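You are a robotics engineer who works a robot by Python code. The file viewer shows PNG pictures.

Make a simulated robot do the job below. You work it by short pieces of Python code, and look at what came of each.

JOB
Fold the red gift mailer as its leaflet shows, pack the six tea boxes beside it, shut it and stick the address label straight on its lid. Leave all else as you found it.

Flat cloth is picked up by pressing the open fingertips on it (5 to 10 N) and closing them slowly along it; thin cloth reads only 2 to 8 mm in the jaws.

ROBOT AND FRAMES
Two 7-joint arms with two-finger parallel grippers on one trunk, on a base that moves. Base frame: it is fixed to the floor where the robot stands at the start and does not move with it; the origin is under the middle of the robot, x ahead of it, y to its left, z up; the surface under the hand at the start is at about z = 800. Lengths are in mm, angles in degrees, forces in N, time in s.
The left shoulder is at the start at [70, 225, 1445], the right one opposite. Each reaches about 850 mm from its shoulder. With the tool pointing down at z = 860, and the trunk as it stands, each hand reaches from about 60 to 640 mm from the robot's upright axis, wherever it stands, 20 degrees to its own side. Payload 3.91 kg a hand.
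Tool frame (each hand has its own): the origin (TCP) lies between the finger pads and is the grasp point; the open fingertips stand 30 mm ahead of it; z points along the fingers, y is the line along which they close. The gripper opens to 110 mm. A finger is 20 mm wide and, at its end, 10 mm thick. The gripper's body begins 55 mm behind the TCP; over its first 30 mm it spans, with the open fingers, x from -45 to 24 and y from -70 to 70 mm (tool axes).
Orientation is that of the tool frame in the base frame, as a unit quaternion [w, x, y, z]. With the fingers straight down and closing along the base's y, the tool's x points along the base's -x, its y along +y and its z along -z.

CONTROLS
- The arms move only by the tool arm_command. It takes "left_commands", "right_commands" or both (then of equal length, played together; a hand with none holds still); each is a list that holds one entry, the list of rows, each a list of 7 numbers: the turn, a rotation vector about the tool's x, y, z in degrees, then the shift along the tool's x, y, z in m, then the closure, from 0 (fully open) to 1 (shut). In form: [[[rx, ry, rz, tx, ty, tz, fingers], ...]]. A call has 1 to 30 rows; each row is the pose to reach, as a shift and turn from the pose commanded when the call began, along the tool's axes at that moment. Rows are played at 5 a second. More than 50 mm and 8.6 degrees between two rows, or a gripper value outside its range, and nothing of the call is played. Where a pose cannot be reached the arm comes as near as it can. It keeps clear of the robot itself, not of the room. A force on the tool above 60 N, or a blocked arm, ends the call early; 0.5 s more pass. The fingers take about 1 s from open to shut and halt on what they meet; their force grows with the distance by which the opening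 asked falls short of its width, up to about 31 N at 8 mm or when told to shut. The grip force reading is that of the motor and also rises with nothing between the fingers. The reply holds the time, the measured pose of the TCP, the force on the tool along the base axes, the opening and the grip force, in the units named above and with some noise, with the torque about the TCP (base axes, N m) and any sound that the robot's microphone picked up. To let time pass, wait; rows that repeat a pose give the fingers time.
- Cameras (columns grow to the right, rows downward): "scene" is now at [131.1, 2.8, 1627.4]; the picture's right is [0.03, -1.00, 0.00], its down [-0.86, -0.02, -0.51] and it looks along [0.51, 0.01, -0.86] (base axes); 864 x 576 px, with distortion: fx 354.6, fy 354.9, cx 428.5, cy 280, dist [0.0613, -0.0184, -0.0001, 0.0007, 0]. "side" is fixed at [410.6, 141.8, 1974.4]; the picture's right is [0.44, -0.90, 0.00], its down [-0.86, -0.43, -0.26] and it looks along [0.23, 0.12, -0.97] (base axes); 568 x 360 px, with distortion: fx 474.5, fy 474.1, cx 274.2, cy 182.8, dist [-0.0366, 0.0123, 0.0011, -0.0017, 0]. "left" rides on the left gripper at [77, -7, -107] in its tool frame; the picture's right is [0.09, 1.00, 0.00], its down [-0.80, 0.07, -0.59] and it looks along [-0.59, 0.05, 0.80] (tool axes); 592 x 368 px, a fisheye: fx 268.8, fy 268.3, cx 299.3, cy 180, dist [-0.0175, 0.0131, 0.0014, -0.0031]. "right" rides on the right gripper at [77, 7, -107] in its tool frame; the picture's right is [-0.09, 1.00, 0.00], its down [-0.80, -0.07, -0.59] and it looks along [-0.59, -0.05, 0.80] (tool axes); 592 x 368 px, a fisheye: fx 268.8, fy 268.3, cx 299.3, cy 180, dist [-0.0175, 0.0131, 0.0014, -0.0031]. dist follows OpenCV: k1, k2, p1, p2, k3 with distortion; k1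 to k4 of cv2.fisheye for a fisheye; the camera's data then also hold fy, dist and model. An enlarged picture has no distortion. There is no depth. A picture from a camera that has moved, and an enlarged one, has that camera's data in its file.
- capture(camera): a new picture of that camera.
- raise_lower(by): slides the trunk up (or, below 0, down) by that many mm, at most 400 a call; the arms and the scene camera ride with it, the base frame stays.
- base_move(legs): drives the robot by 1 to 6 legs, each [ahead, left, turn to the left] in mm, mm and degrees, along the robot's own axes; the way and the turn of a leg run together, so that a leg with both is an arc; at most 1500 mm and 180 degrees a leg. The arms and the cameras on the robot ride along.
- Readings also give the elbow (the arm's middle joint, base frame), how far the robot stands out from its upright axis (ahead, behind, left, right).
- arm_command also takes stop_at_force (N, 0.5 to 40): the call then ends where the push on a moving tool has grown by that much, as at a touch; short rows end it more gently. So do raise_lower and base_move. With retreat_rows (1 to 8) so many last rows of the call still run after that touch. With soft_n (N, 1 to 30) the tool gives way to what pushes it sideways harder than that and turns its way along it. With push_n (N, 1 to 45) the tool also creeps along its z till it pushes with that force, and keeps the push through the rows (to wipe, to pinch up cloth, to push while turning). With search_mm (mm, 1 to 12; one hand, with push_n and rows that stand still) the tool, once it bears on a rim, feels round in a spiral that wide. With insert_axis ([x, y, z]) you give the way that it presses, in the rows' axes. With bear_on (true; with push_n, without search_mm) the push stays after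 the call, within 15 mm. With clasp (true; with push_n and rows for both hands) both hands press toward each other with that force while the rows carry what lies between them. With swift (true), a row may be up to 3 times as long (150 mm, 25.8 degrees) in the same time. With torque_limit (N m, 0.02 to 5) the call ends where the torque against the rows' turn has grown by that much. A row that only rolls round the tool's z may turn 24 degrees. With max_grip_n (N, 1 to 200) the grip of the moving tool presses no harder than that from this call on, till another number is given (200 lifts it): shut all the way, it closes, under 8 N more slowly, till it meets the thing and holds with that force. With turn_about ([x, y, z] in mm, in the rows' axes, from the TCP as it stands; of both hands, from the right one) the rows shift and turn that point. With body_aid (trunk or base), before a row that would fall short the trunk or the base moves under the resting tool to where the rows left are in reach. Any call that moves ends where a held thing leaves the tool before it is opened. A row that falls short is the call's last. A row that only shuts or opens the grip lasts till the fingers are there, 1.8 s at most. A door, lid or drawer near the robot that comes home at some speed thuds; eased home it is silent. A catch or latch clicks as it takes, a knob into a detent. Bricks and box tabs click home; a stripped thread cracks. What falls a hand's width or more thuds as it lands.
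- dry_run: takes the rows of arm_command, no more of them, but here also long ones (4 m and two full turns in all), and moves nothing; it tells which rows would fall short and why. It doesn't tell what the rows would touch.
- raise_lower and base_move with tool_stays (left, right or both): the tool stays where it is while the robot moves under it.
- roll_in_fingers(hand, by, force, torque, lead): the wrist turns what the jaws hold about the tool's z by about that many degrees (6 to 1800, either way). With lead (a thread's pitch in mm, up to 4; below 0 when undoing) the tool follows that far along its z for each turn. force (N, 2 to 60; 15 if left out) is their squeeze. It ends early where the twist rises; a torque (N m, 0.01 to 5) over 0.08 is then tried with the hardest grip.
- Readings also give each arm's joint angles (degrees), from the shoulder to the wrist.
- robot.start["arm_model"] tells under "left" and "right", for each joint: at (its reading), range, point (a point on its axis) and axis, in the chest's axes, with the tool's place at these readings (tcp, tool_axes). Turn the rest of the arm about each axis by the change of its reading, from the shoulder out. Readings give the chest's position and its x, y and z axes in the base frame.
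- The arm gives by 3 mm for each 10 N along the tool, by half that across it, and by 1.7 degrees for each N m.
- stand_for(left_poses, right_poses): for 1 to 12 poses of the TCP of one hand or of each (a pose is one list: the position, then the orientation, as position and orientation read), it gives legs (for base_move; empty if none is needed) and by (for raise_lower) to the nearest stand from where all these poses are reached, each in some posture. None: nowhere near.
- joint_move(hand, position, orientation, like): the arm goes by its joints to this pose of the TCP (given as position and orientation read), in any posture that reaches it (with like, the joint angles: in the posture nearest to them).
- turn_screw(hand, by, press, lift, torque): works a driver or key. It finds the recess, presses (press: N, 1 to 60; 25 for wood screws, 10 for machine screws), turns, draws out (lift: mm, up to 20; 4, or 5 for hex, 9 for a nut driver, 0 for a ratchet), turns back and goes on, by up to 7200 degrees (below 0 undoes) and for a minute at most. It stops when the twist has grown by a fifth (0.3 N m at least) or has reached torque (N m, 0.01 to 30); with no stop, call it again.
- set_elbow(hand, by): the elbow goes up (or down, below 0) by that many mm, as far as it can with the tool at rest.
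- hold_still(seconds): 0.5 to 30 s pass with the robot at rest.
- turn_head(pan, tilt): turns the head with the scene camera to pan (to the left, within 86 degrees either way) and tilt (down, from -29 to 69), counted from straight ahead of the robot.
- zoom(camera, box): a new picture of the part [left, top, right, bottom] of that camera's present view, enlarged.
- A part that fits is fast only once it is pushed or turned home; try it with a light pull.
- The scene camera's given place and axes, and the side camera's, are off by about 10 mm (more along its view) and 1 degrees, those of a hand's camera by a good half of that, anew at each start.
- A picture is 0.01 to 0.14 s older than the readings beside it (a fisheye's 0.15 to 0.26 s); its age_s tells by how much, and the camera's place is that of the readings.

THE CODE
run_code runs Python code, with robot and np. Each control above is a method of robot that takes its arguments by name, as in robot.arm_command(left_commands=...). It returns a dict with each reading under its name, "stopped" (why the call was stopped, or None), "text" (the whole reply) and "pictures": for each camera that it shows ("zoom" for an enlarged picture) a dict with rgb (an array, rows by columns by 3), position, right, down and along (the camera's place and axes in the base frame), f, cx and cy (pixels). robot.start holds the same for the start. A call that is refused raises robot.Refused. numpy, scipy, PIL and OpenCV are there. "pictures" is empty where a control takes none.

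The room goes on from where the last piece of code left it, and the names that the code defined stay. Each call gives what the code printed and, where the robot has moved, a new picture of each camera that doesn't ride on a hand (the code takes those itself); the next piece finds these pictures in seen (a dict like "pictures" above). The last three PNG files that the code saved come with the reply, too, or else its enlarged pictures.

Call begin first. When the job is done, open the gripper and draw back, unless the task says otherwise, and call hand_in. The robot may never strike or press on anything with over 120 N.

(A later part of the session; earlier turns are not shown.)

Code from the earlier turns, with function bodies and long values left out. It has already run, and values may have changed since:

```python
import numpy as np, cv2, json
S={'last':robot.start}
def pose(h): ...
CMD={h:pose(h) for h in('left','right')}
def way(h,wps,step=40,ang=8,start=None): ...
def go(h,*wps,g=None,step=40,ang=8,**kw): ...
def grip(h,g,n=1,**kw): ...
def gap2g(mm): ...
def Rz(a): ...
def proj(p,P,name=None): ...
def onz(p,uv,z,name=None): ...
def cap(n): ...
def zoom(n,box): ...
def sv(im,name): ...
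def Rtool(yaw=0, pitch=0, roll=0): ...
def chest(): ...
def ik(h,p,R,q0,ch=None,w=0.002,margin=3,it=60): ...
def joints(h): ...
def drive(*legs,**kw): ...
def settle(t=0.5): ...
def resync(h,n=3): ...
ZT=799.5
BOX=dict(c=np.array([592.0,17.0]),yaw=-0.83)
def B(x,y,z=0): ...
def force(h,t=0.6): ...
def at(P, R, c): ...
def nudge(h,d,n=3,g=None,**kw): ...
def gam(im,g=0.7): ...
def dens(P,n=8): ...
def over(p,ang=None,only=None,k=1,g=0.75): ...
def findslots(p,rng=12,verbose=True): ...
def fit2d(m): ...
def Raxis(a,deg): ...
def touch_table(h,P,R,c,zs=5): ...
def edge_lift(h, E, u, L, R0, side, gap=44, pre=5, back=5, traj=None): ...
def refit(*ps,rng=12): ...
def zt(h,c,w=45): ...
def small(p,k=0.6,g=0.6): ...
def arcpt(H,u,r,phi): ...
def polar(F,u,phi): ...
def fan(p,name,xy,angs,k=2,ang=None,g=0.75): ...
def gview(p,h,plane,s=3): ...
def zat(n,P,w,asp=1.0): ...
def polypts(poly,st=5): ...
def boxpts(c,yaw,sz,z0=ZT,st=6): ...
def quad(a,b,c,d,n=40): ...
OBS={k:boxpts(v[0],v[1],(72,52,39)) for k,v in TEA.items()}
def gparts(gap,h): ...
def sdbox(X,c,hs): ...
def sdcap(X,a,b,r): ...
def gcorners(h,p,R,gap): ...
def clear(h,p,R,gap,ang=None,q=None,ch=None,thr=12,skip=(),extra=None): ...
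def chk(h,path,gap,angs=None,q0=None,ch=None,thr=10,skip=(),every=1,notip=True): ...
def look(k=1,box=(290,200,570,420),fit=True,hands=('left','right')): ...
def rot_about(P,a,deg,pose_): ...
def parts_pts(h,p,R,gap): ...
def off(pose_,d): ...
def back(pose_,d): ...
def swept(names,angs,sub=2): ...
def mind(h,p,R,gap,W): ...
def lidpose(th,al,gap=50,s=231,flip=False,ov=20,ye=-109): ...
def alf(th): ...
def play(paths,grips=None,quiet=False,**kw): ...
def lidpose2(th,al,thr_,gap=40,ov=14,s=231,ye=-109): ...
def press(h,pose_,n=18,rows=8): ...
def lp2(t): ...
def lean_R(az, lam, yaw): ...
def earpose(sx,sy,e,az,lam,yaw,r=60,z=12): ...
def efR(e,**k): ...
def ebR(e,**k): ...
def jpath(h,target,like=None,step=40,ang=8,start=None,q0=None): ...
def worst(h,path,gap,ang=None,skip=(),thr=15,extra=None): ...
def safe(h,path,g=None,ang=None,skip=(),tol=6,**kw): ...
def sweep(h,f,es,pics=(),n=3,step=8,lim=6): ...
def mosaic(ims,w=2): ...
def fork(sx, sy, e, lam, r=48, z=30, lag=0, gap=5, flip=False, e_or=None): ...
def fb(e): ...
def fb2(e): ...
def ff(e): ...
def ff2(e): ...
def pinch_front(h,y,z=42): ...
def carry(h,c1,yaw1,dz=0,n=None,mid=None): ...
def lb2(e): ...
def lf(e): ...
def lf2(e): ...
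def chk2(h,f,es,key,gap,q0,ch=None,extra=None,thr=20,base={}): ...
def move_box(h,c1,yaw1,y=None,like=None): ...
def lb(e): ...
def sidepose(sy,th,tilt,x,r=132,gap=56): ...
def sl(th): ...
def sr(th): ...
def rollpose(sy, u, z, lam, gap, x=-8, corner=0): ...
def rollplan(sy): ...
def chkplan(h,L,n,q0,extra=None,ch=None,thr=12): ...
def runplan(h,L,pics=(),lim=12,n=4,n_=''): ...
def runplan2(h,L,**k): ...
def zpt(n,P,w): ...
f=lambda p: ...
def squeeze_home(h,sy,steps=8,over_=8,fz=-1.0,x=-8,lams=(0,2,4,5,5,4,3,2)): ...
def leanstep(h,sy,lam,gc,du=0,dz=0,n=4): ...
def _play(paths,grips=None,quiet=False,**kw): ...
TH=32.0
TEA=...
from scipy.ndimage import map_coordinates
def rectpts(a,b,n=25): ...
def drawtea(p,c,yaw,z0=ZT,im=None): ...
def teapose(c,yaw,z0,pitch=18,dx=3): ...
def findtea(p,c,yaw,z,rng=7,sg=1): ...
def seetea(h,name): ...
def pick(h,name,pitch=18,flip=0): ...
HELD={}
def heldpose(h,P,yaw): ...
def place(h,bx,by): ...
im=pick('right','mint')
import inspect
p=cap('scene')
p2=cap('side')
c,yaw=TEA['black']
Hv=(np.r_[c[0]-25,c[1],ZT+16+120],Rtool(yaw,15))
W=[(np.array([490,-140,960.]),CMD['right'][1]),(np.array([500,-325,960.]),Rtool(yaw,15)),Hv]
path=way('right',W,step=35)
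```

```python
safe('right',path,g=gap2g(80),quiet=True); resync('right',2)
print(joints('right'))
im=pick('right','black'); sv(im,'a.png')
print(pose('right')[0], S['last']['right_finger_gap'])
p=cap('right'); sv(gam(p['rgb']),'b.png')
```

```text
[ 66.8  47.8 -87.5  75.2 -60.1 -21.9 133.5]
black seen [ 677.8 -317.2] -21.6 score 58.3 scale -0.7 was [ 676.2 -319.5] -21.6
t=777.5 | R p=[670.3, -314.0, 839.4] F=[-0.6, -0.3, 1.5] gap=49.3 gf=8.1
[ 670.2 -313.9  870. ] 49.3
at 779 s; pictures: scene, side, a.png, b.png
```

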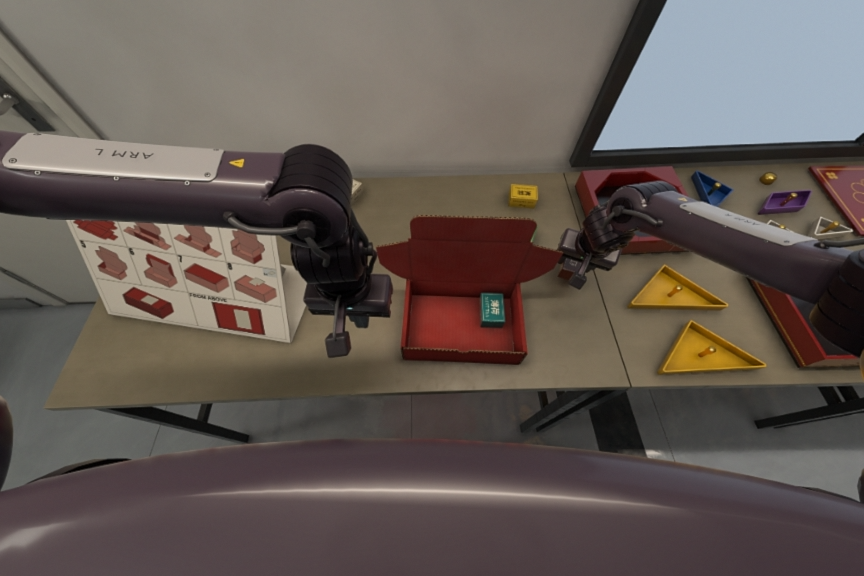

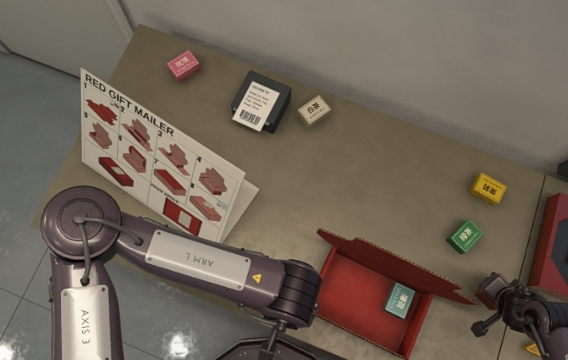

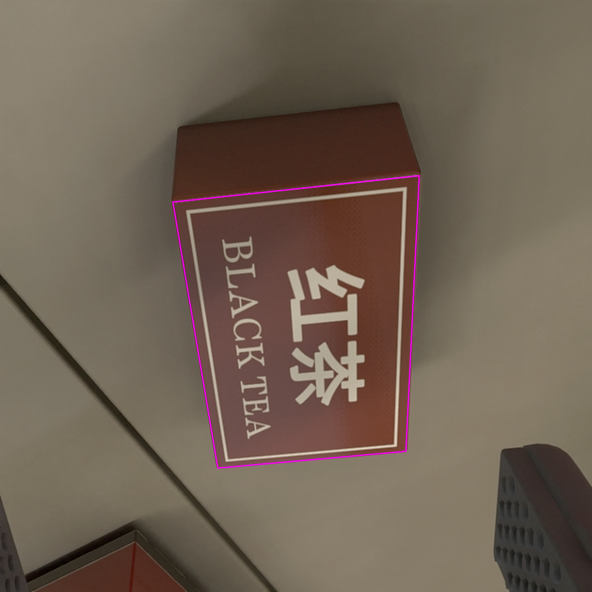

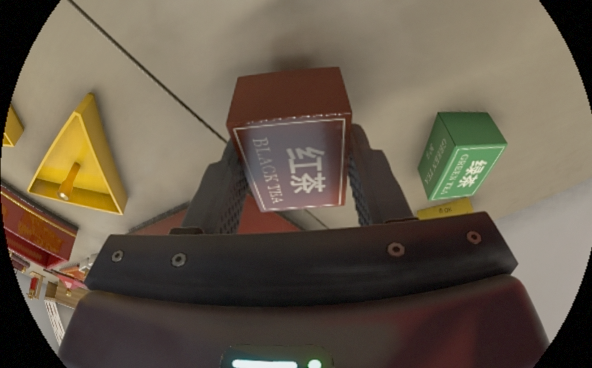

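```python
safe('left',way('left',[np.array([380,215,1070.])],step=35),quiet=True)
W=[(np.array([665,-314,945.]),CMD['right'][1]),(np.array([500,-320,950.]),Rtool(-10,18)),(np.array([500,-70,950.]),Rtool(0,18))]
safe('right',way('right',W,step=35),quiet=True)
place('right',39.5,0)
p=look(fit=False,hands=('right',))
```

```text
down 5 [ 0.3 -0.9  3.5] [1.2 0.4 0.2]
at 797 s; pictures: scene, side, a.png, b.png
```

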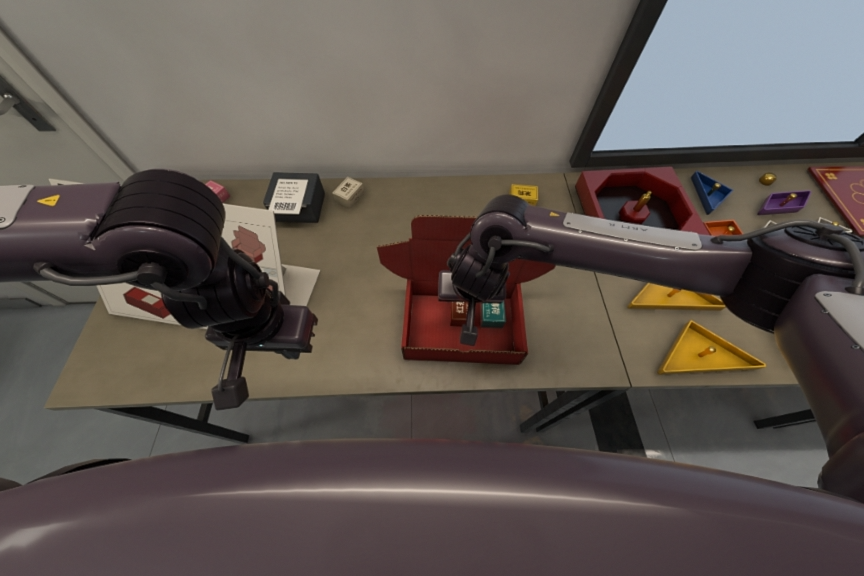

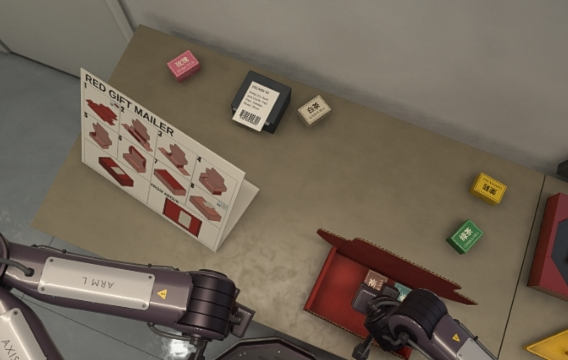

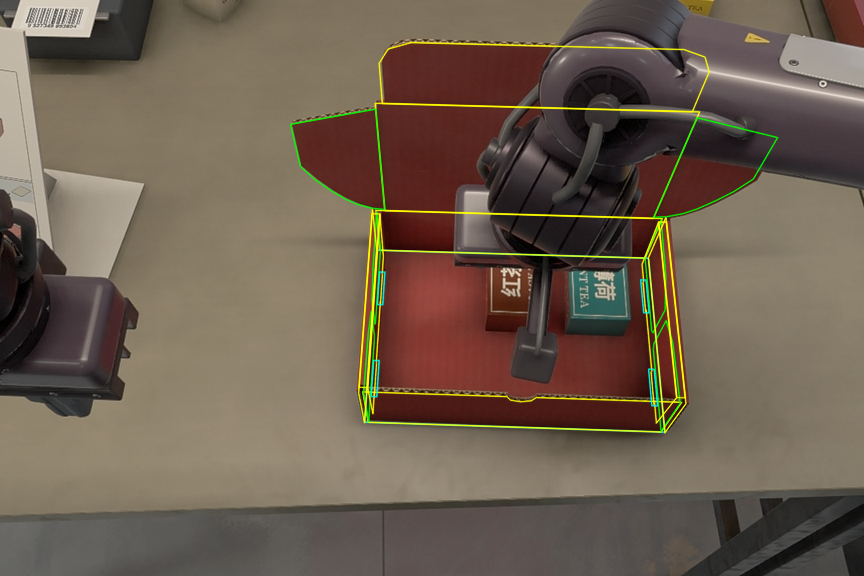

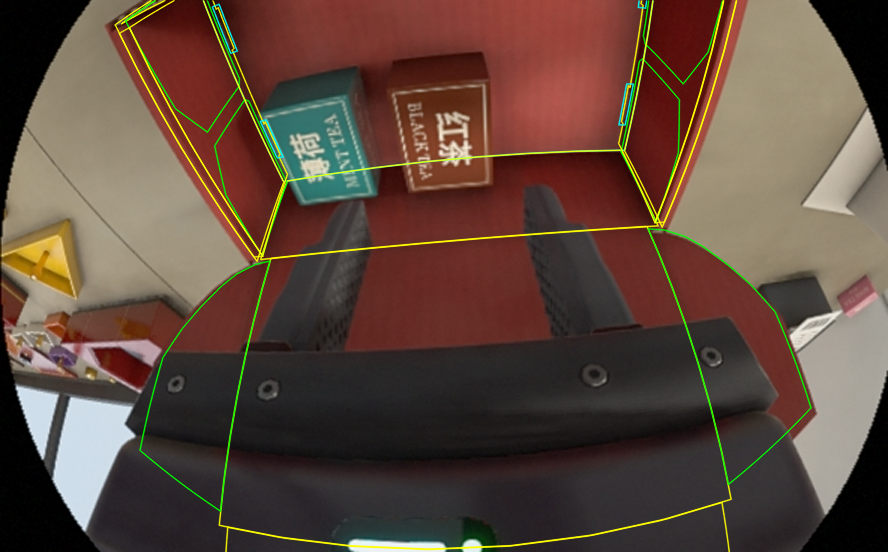

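```python
def chkdrive(dx,dy,thr=25,n=10,poses=None):
    c,A=chest(); out={}
    for h in('left','right'):
        q=joints(h); p,R=pose(h)
        if poses and h in poses:
            p,R=poses[h]; q,e=ik(h,p,R,q)
        for t in np.linspace(0,1,n+1):
            d=np.array([dx,dy,0])*t
            for a,b,cc in clear(h,p+d,R,max(S['last'][h+'_finger_gap'],1),None,q,(c+d,A),thr): 
                k=(h,b,cc); out[k]=min(out.get(k,99),a)
    return out
def worstch(h,path,gap,d,q=None,skip=(),thr=15):
    c,A=chest(); ch=(c+np.array(d),A); q=joints(h) if q is None else q; w=[]; emax=0
    for p,R in path:
        q,e=ik(h,p,R,q,ch); emax=max(emax,e); w+=clear(h,p,R,gap,None,q,ch,thr,skip)
    dd={}
    for a,b,c in sorted(w): dd.setdefault((b,c),a)
    return [(v,)+k for k,v in dd.items()],round(emax,1),q.round()
P0=(np.array([500,-330,950.]),Rtool(-10,12))
print(chkdrive(160,0,poses={'right':P0}))
c,yaw=TEA['green']
for pitch in(18,12,8):
    Hv=(np.r_[c[0]-10,c[1]-15,ZT+16+120],Rtool(yaw,pitch-3)); P=teapose(c,yaw,ZT,pitch)
    st=(P0[0]+[160,0,0],P0[1])
    pa=way('right',[(np.array([770,-320,940.]),Hv[1]),Hv,off(P,[0,0,50]),P],start=st,step=20)
    print(pitch,worstch('right',pa,80,[160,0,0],skip=('green',),thr=30))
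c,yaw=TEA['jasmine']
for fl in(0,-180):
  for dx in(160,220):
    Hv=(np.r_[c[0]-10,c[1],ZT+16+120],Rtool(yaw+fl,15)); P=teapose(c,yaw+fl,ZT,18)
    st=(P0[0]+[dx,0,0],P0[1])
    pa=way('right',[(np.array([800,-320,960.]),Hv[1]),Hv,off(P,[0,0,50]),P],start=st,step=20)
    print(fl,dx,worstch('right',pa,80,[dx,0,0],skip=('jasmine',),thr=30))
```

```text
{}
18 ([(7.9, 'tip+', 'table'), (7.9, 'tip-', 'table')], np.float64(0.3), array([ 57.,  35., -93.,  72., -48., -33., 139.]))
12 ([(8.9, 'tip+', 'table'), (8.9, 'tip-', 'table')], np.float64(0.3), array([ 58.,  33., -91.,  67., -53., -26., 139.]))
8 ([(9.6, 'tip+', 'table'), (9.6, 'tip-', 'table')], np.float64(0.3), array([ 59.,  31., -91.,  62., -57., -21., 138.]))
0 160 ([(7.9, 'tip+', 'table'), (7.9, 'tip-', 'table')], np.float64(51.7), array([  71.,   12., -144.,   25.,  -14.,   47.,   63.]))
0 220 ([(7.9, 'tip+', 'table'), (7.9, 'tip-', 'table')], np.float64(0.1), array([  63.,    8., -134.,    9.,  -33.,   50.,   42.]))
-180 160 ([(7.9, 'tip+', 'table'), (7.9, 'tip-', 'table')], np.float64(50.8), array([ 58.,  -3., -29.,   5.,  -8., -66., 118.]))
-180 220 ([(7.9, 'tip+', 'table'), (7.9, 'tip-', 'table')], np.float64(55.7), array([ 55.,  -2., -29.,   7., -15., -65., 126.]))
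at 797 s; pictures: none, as the robot has not moved
```

```python
p=zoom('scene',(380,370,760,500)); sv(gam(p['rgb'],0.6),'a.png')
p1=zoom('scene',(60,380,440,500)); sv(gam(p1['rgb'],0.6),'b.png')
p2=cap('left'); p3=zoom('side',(0,220,400,360)); 
im=np.vstack([cv2.resize(gam(p2['rgb'],0.6),(864,537)),cv2.resize(gam(p3['rgb'],0.6),(864,int(864*p3['rgb'].shape[0]/p3['rgb'].shape[1])))]); sv(im,'c.png')
print(robot.start.keys()); print(robot.start['text'][:3000])
```

```text
dict_keys(['stopped', 'text', 'clock', 'left_position', 'left_orientation', 'left_ft_force', 'left_wrist_torque', 'left_finger_gap', 'left_grip_force', 'left_joint angles', 'left_elbow', 'right_position', 'right_orientation', 'right_ft_force', 'right_wrist_torque', 'right_finger_gap', 'right_grip_force', 'right_joint angles', 'right_elbow', 'trunk travel left (down, up)', 'robot x, y, heading', 'stands out', 'chest position', 'chest axes', 'head pan, tilt', 'pictures', 'arm_model'])
clock: 0.0
left_position: [457.3, 332.7, 1048.7]
left_orientation: [-0.001, -0.001, 1.0, 0.0]
left_ft_force: [-0.4, 0.0, -1.1]
left_wrist_torque: [-0.01, -0.03, 0.03]
left_finger_gap: 110.0
left_grip_force: 0.1
left_joint angles: [54.5, 60.0, -66.8, 92.3, -82.1, -17.2, 117.5]
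left_elbow: [209.4, 473.2, 1354.7]
right_position: [411.7, -399.0, 1011.7]
right_orientation: [-0.001, 0.001, 1.0, 0.0]
right_ft_force: [1.5, -0.2, -0.1]
right_wrist_torque: [0.03, -0.04, -0.04]
right_finger_gap: 110.0
right_grip_force: 0.0
right_joint angles: [-0.3, 3.6, 22.0, 101.1, 16.3, -102.6, -37.9]
right_elbow: [89.5, -251.2, 1145.0]
trunk travel left (down, up): [-940.0, 0.0]
robot x, y, heading: [-2.2, 1.1, 0.0]
stands out: [522.0, 265.0, 550.0, 470.0]
chest position: [4.8, 1.0, 1444.4]
chest axes: [[1.0, 0.0, -0.0033], [0.0, 1.0, -0.0005], [0.0033, 0.0005, 1.0]]
head pan, tilt: [1.5, 58.9]
at 797 s; pictures: a.png, b.png, c.png
```

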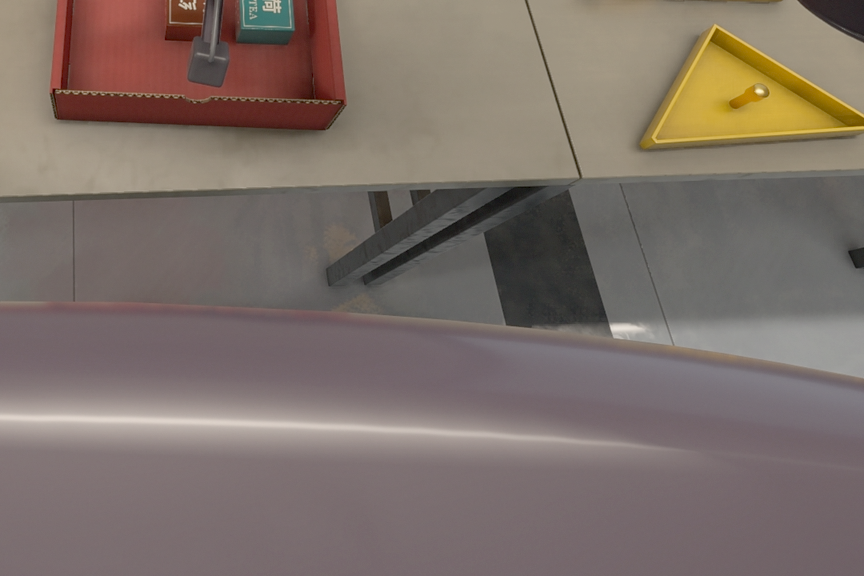

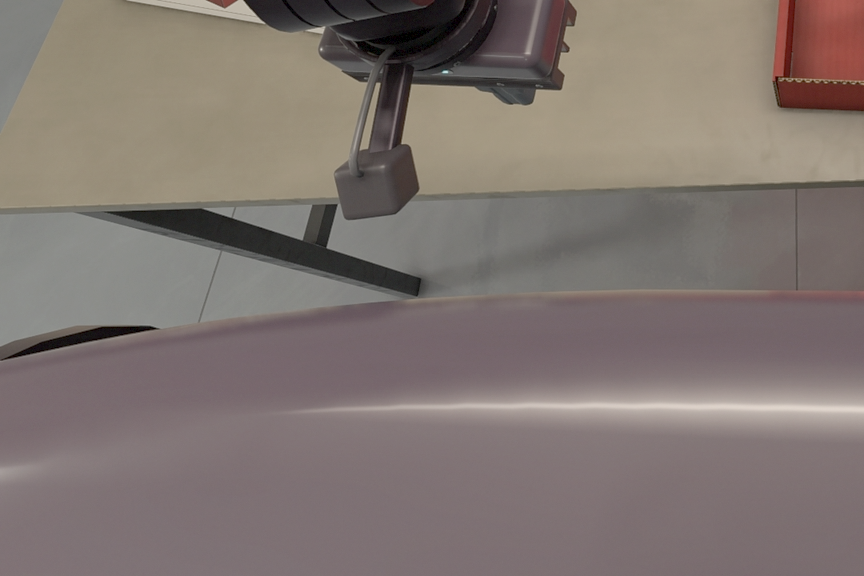

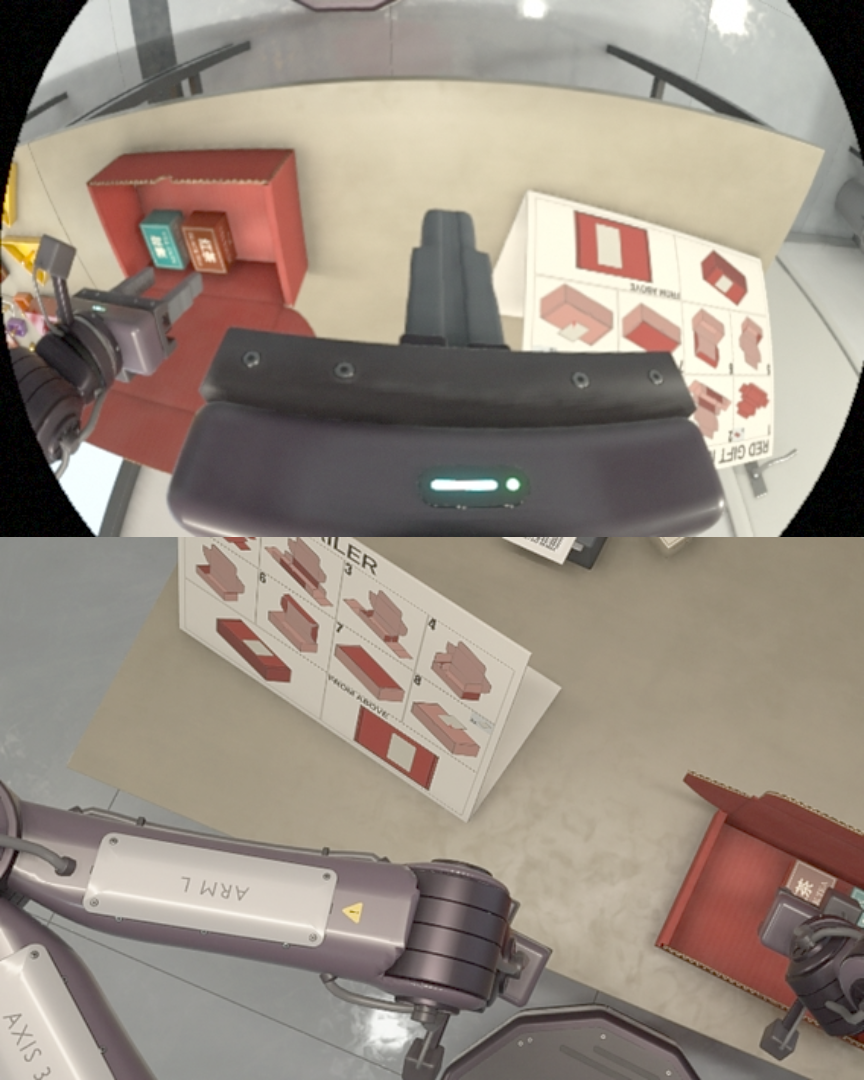

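```python
print('legR',onz(p,(332,284),0),onz(p,(366,285),0),'legL',onz(p1,(418,293),0))
pp=CMD['left']
safe('left',way('left',[(np.array([420,200,1040.]),Rtool(0,-35))],step=35),quiet=True); settle()
pl=cap('left'); sv(cv2.resize(gam(pl['rgb'],0.6),None,fx=1.6,fy=1.6),'a.png'); print(pose('left'),joints('left'))
```

```text
legR [[ 425.2 -360.9    0. ]] [[ 425.5 -419.3    0. ]] legL [[358.5 727.    0. ]]
(array([ 420.3,  202.3, 1031.1]), array([[-0.8, -0. , -0.6],
       [-0. ,  1. , -0. ],
       [ 0.6, -0. , -0.8]])) [ 100.2   36.8 -125.5  102.5  -76.5   32.3  148.8]
at 799 s; pictures: scene, side, a.png
```

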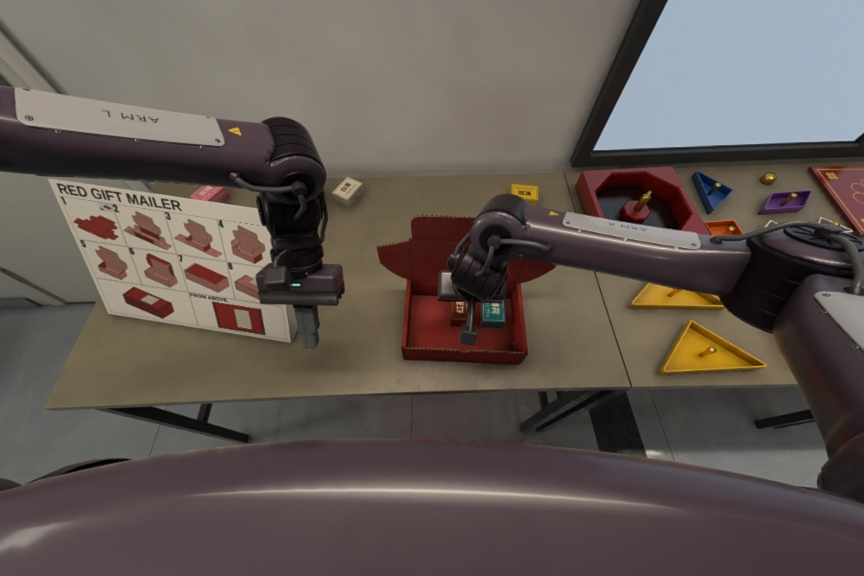

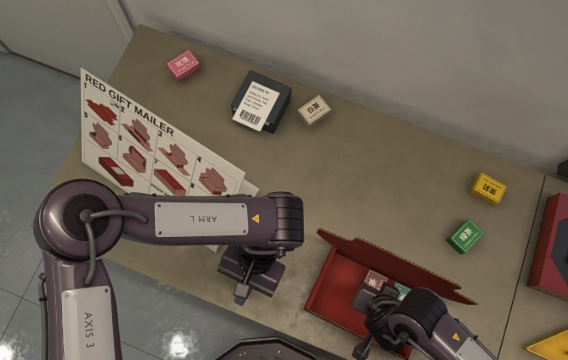

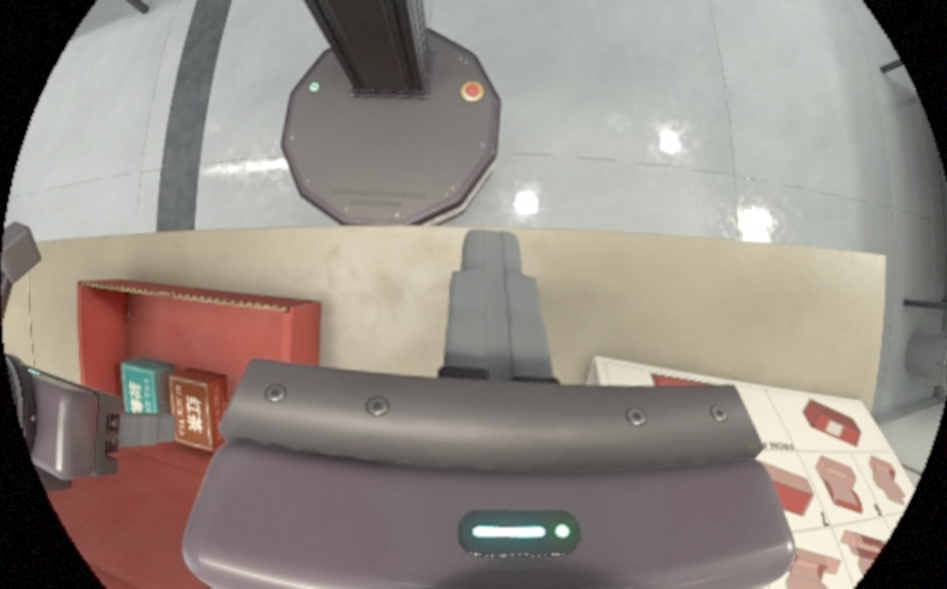

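```python
LP=(np.array([400,190,1100.]),Rtool(0,0))
safe('left',way('left',[LP],step=35),quiet=True)
safe('right',way('right',[(np.array([500,-70,955.]),Rtool(0,18)),P0],step=35),g=gap2g(80),quiet=True); settle()
w=chkdrive(160,0); print(w); assert not w
drive([160,0,0]); resync('right',2); resync('left',2)
c,yaw=TEA['green']
Hv=(np.r_[c[0]-10,c[1]-10,ZT+16+120],Rtool(yaw,10))
safe('right',way('right',[(np.array([775,-320,940.]),Hv[1]),Hv],step=25),tol=20,quiet=True); resync('right',2)
im,s=seetea('right','green'); sv(im,'a.png')
```

```text
{}
t=806.9 | L p=[561.5, 190.0, 1090.6] F=[-0.5, -0.7, -0.5] gap=0.0 gf=22.2 | R p=[662.6, -329.0, 950.5] F=[0.1, 0.0, -0.1] gap=80.5 gf=0.0
[241.4, 3.4, -0.1]
green seen [ 775.9 -217.7] -21.2 score 54.4 scale -0.8 was [ 776.7 -219. ] -21.6
at 813 s; pictures: scene, side, a.png
```

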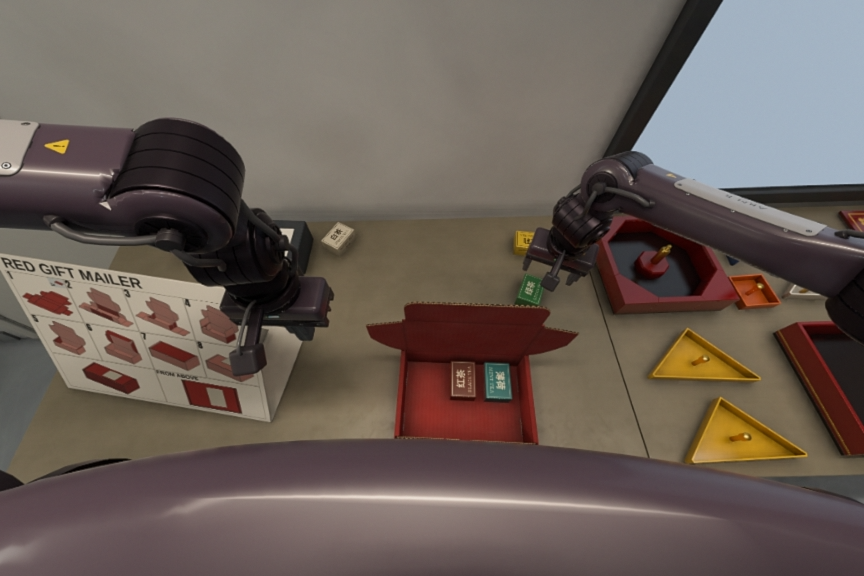

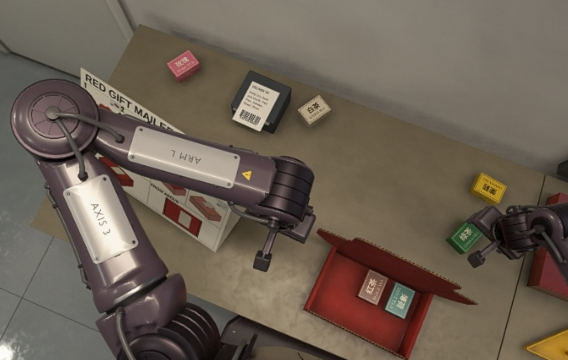

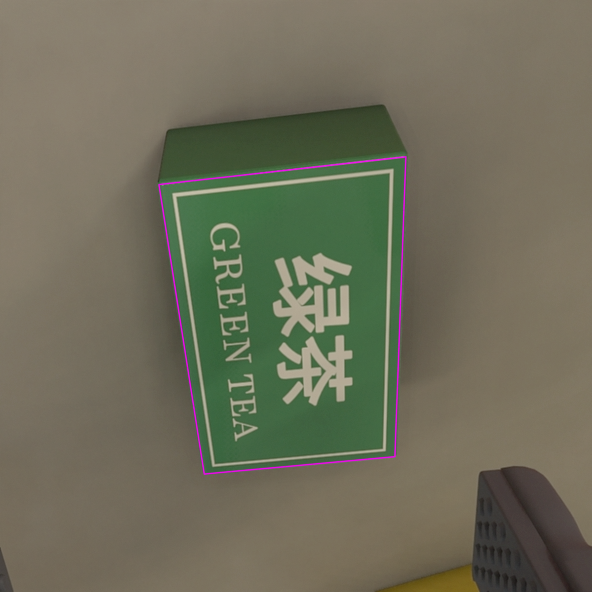

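```python
im=pick('right','green')
W=[(np.array([768,-222,940.]),CMD['right'][1]),(np.array([765,-325,950.]),CMD['right'][1]),(np.array([640,-330,950.]),Rtool(-10,18))]
safe('right',way('right',W,step=30),tol=15,quiet=True); settle()
w=chkdrive(-140,0); print(w); assert not w
drive([-140,0,0]); resync('right',2); resync('left',2)
safe('left',way('left',[np.array([400,230,1100.])]),quiet=True)
safe('right',way('right',[(np.array([500,-20,950.]),Rtool(0,18))],step=35),quiet=True); settle()
p=look(fit=False,box=(290,220,570,440),hands=('right',))
```

```text
green seen [ 776.  -217.7] -21.1 score 53.9 scale -0.8 was [ 775.9 -217.7] -21.2
t=820.1 | R p=[770.7, -215.0, 839.7] F=[-0.5, -0.4, -0.3] gap=49.2 gf=8.9
{}
t=826.8 | L p=[417.9, 189.9, 1090.6] F=[0.4, -0.9, -0.8] gap=0.0 gf=22.6 | R p=[499.9, -330.5, 950.9] F=[0.4, 0.3, -0.5] gap=49.2 gf=8.8
[97.7, 1.8, 0.0]
at 834 s; pictures: scene, side, a.png, b.png
```

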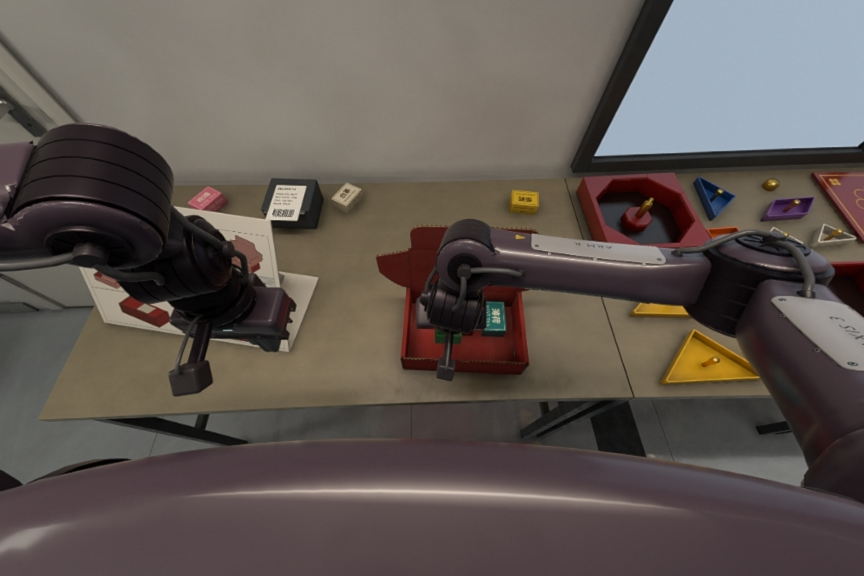

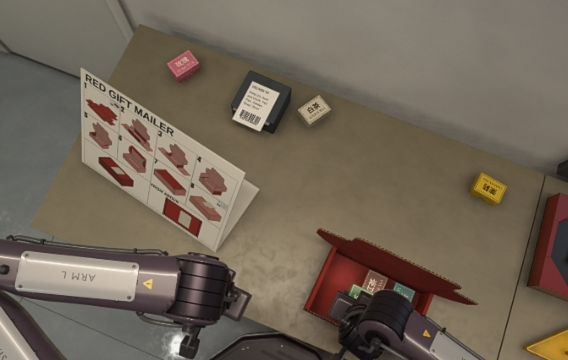

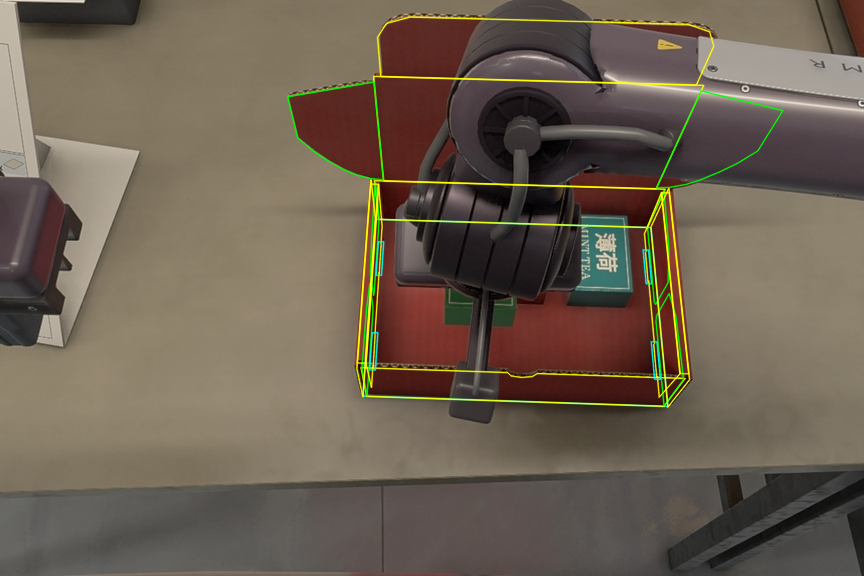

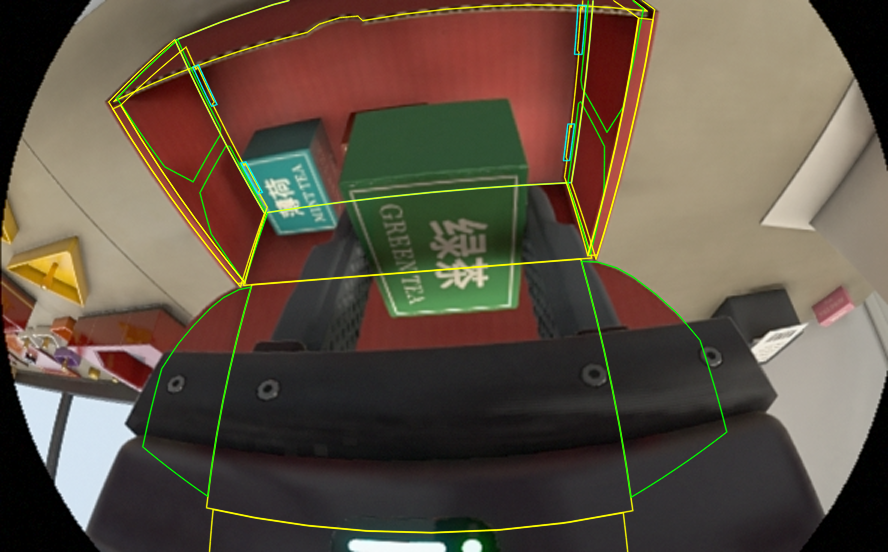

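```python
place('right',39.5,68)
p=cap('right'); sv(over(p,k=1.5),'b.png')
safe('right',way('right',[(np.array([510,-20,955.]),Rtool(0,18)),(np.array([480,-330,955.]),Rtool(0,12))],step=40),g=gap2g(80),quiet=True)
safe('left',way('left',[np.array([380,180,1110.])]),quiet=True); settle()
print(chkdrive(240,0))
c,yaw=TEA['jasmine']
for dx in(220,250):
    Hv=(np.r_[c[0],c[1]-25,ZT+16+120],Rtool(yaw,15)); P=teapose(c,yaw,ZT,18)
    st=(CMD['right'][0]+[dx,0,0],CMD['right'][1])
    pa=way('right',[(np.array([820,-300,960.]),Rtool(40,15)),Hv,off(P,[0,0,50]),P],start=st,step=20)
    print(dx,worstch('right',pa,80,[dx,0,0],skip=('jasmine',),thr=30))
```

```text
down 4 [1.6 0.7 2.4] [ 0.8 -1.2  0. ]
Traceback (most recent call last):
  File "code100", line 4, in <module>
    safe('left',way('left',[np.array([380,180,1110.])]),quiet=True); settle()
    ~~~~^^^^^^^^^^^^^^^^^^^^^^^^^^^^^^^^^^^^^^^^^^^^^^^^^^^^^^^^^^^
  File "code48", line 24, in safe
    if w or e>6: raise Exception('unsafe %s ik %.0f'%(w[:6],e))
                 ^^^^^^^^^^^^^^^^^^^^^^^^^^^^^^^^^^^^^^^^^^^^^^
Exception: unsafe [] ik 27
at 848 s; pictures: scene, side, b.png
```

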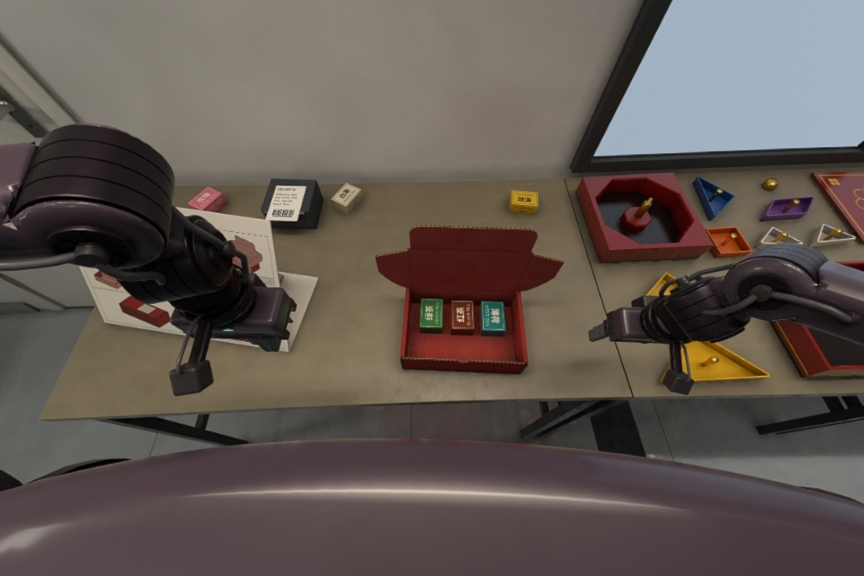

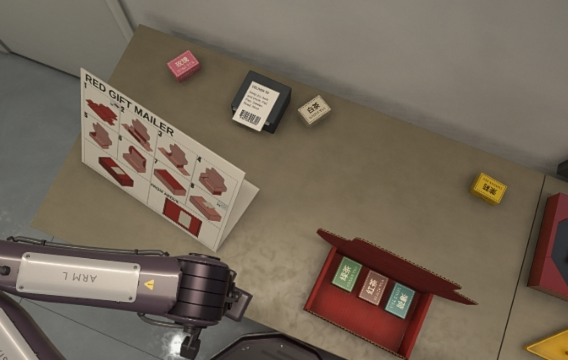

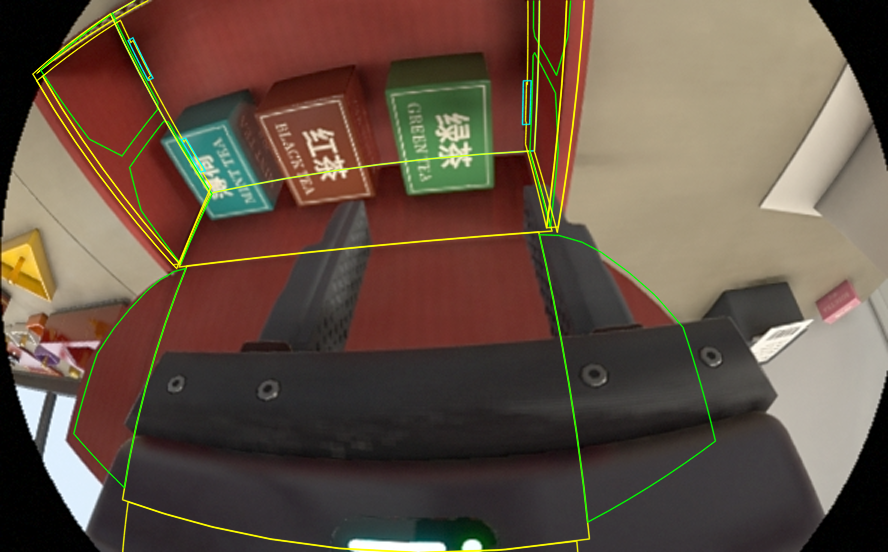

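```python
safe('left',way('left',[np.array([440,185,1080.])]),quiet=True); settle(); print(joints('left'))
print(chkdrive(240,0,thr=35))
c,yaw=TEA['jasmine']
for dx in(220,250):
    Hv=(np.r_[c[0],c[1]-25,ZT+16+120],Rtool(yaw,15)); P=teapose(c,yaw,ZT,18)
    st=(CMD['right'][0]+[dx,0,0],CMD['right'][1])
    pa=way('right',[(np.array([820,-300,960.]),Rtool(40,15)),Hv,off(P,[0,0,50]),P],start=st,step=20)
    print(dx,worstch('right',pa,80,[dx,0,0],skip=('jasmine',),thr=30))
c,yaw=TEA['white']
for dx in(220,250):
    Hv=(np.r_[c[0]-22,c[1]+12,ZT+16+120],Rtool(yaw,15)); P=teapose(c,yaw,ZT,18)
    st=(CMD['left'][0]+[dx,0,0],CMD['left'][1])
    pa=way('left',[(np.array([850,220,1050.]),Rtool(yaw,15)),Hv,off(P,[0,0,50]),P],start=st,step=20)
    print(dx,worstch('left',pa,80,[dx,0,0],skip=('white',),thr=30))
```

```text
[ 111.7   51.3 -120.5  134.   -70.9    0.   169.4]
{}
220 ([(7.9, 'tip+', 'table'), (7.9, 'tip-', 'table')], np.float64(0.1), array([  64.,   15., -106.,   21.,  -52.,   28.,   20.]))
250 ([(7.9, 'tip+', 'table'), (7.9, 'tip-', 'table')], np.float64(0.0), array([ 63.,  28., -99.,  42., -51.,  16.,  22.]))
220 ([(6.3, 'car+', 'disp'), (7.9, 'tip+', 'table'), (7.9, 'tip-', 'table'), (8.6, 'fing+', 'disp'), (9.4, 'body', 'disp'), (18.9, 'tip+', 'disp')], np.float64(0.0), array([  75.,   31., -129.,   59.,  -25.,    6.,  102.]))
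250 ([(6.3, 'car+', 'disp'), (7.9, 'tip+', 'table'), (7.9, 'tip-', 'table'), (8.6, 'fing+', 'disp'), (9.4, 'body', 'disp'), (18.9, 'tip+', 'disp')], np.float64(0.0), array([  77.,   35., -130.,   68.,  -24.,    1.,  103.]))
at 849 s; pictures: scene, side
```

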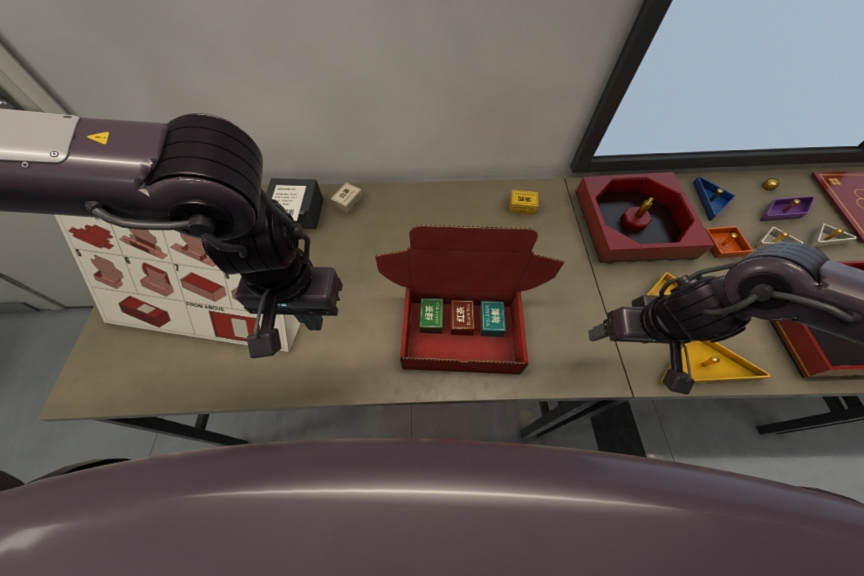

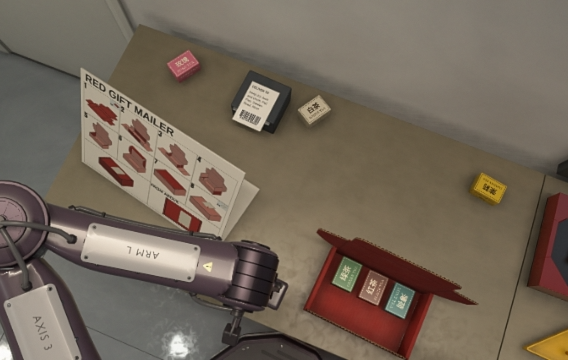

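```python
p=zoom('scene',(440,140,620,260)); sv(gam(p['rgb']),'c.png')
g=cv2.GaussianBlur(p['rgb'].astype(float),(0,0),2)
for u in(100,300,500):
    col=g[100:300,u]; v=100+np.argmax(np.abs(np.diff(col[:,2]))); print(u,v,onz(p,(u,v),ZT))
drive([245,0,0]); resync('right',2); resync('left',2)
ps=cap('scene'); sv(gam(ps['rgb']),'a.png')
```

```text
100 194 [[1008.3  -60.8  799.5]]
300 189 [[1015.9 -182.1  799.5]]
500 184 [[1023.5 -303.8  799.5]]
t=851.2 | L p=[680.5, 185.3, 1081.6] F=[0.4, -0.5, 0.3] gap=0.0 gf=22.1 | R p=[719.5, -330.7, 955.8] F=[-0.3, -0.3, -0.4] gap=80.3 gf=0.1
[342.6, 0.8, 0.3]
at 853 s; pictures: scene, side, c.png, a.png
```

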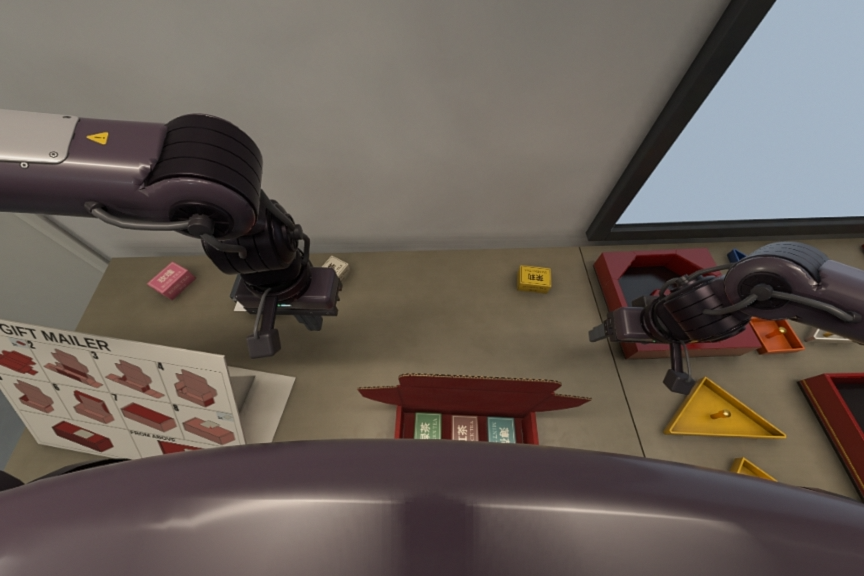

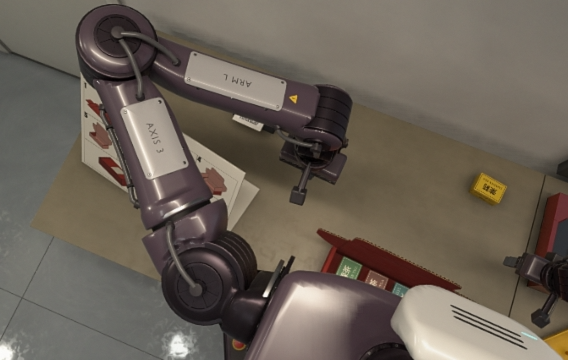

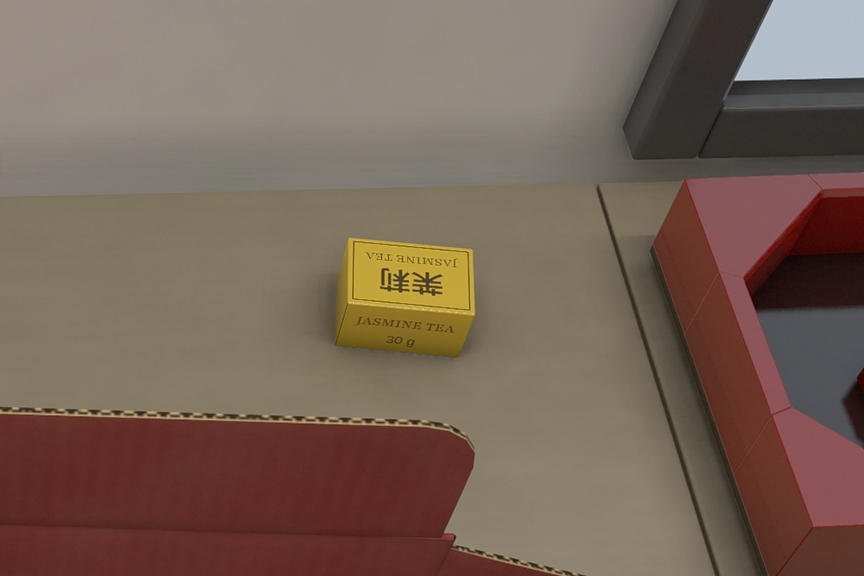

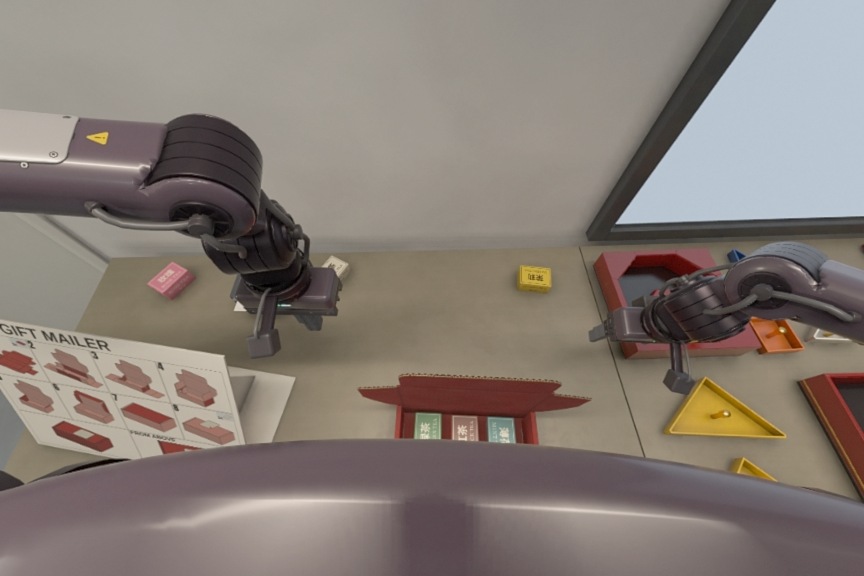

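```python
c,yaw=TEA['jasmine']
Hv=(np.r_[c[0]-2,c[1]-25,ZT+16+120],Rtool(yaw,15))
safe('right',way('right',[(np.array([820,-300,960.]),Rtool(40,15)),Hv],step=30),tol=20,quiet=True); resync('right',2)
im,s=seetea('right','jasmine'); sv(im,'a.png')
c,yaw=TEA['white']
Hv=(np.r_[c[0]-30,c[1]+12,ZT+16+135],Rtool(yaw,15))
safe('left',way('left',[(np.array([830,220,1050.]),Rtool(yaw,15)),Hv],step=30),g=gap2g(70),tol=20,quiet=True); resync('left',2)
im,s=seetea('left','white'); sv(im,'b.png')
LD1=cap('left'); sv(cv2.resize(gam(LD1['rgb']),None,fx=1.6,fy=1.6),'c.png')
print(OBS['disp'].min(0),OBS['disp'].max(0))
```

```text
jasmine seen [ 914.8 -224. ] 84.3 score 39.7 scale -0.5 was [ 916.7 -231. ] 84.7
white seen [916.4 254.5] -27.9 score 42.7 scale -0.3 was [916 253] -28
[814.5 323.  799.5] [929.5 443.  874.5]
at 862 s; pictures: scene, side, a.png, b.png, c.png
```

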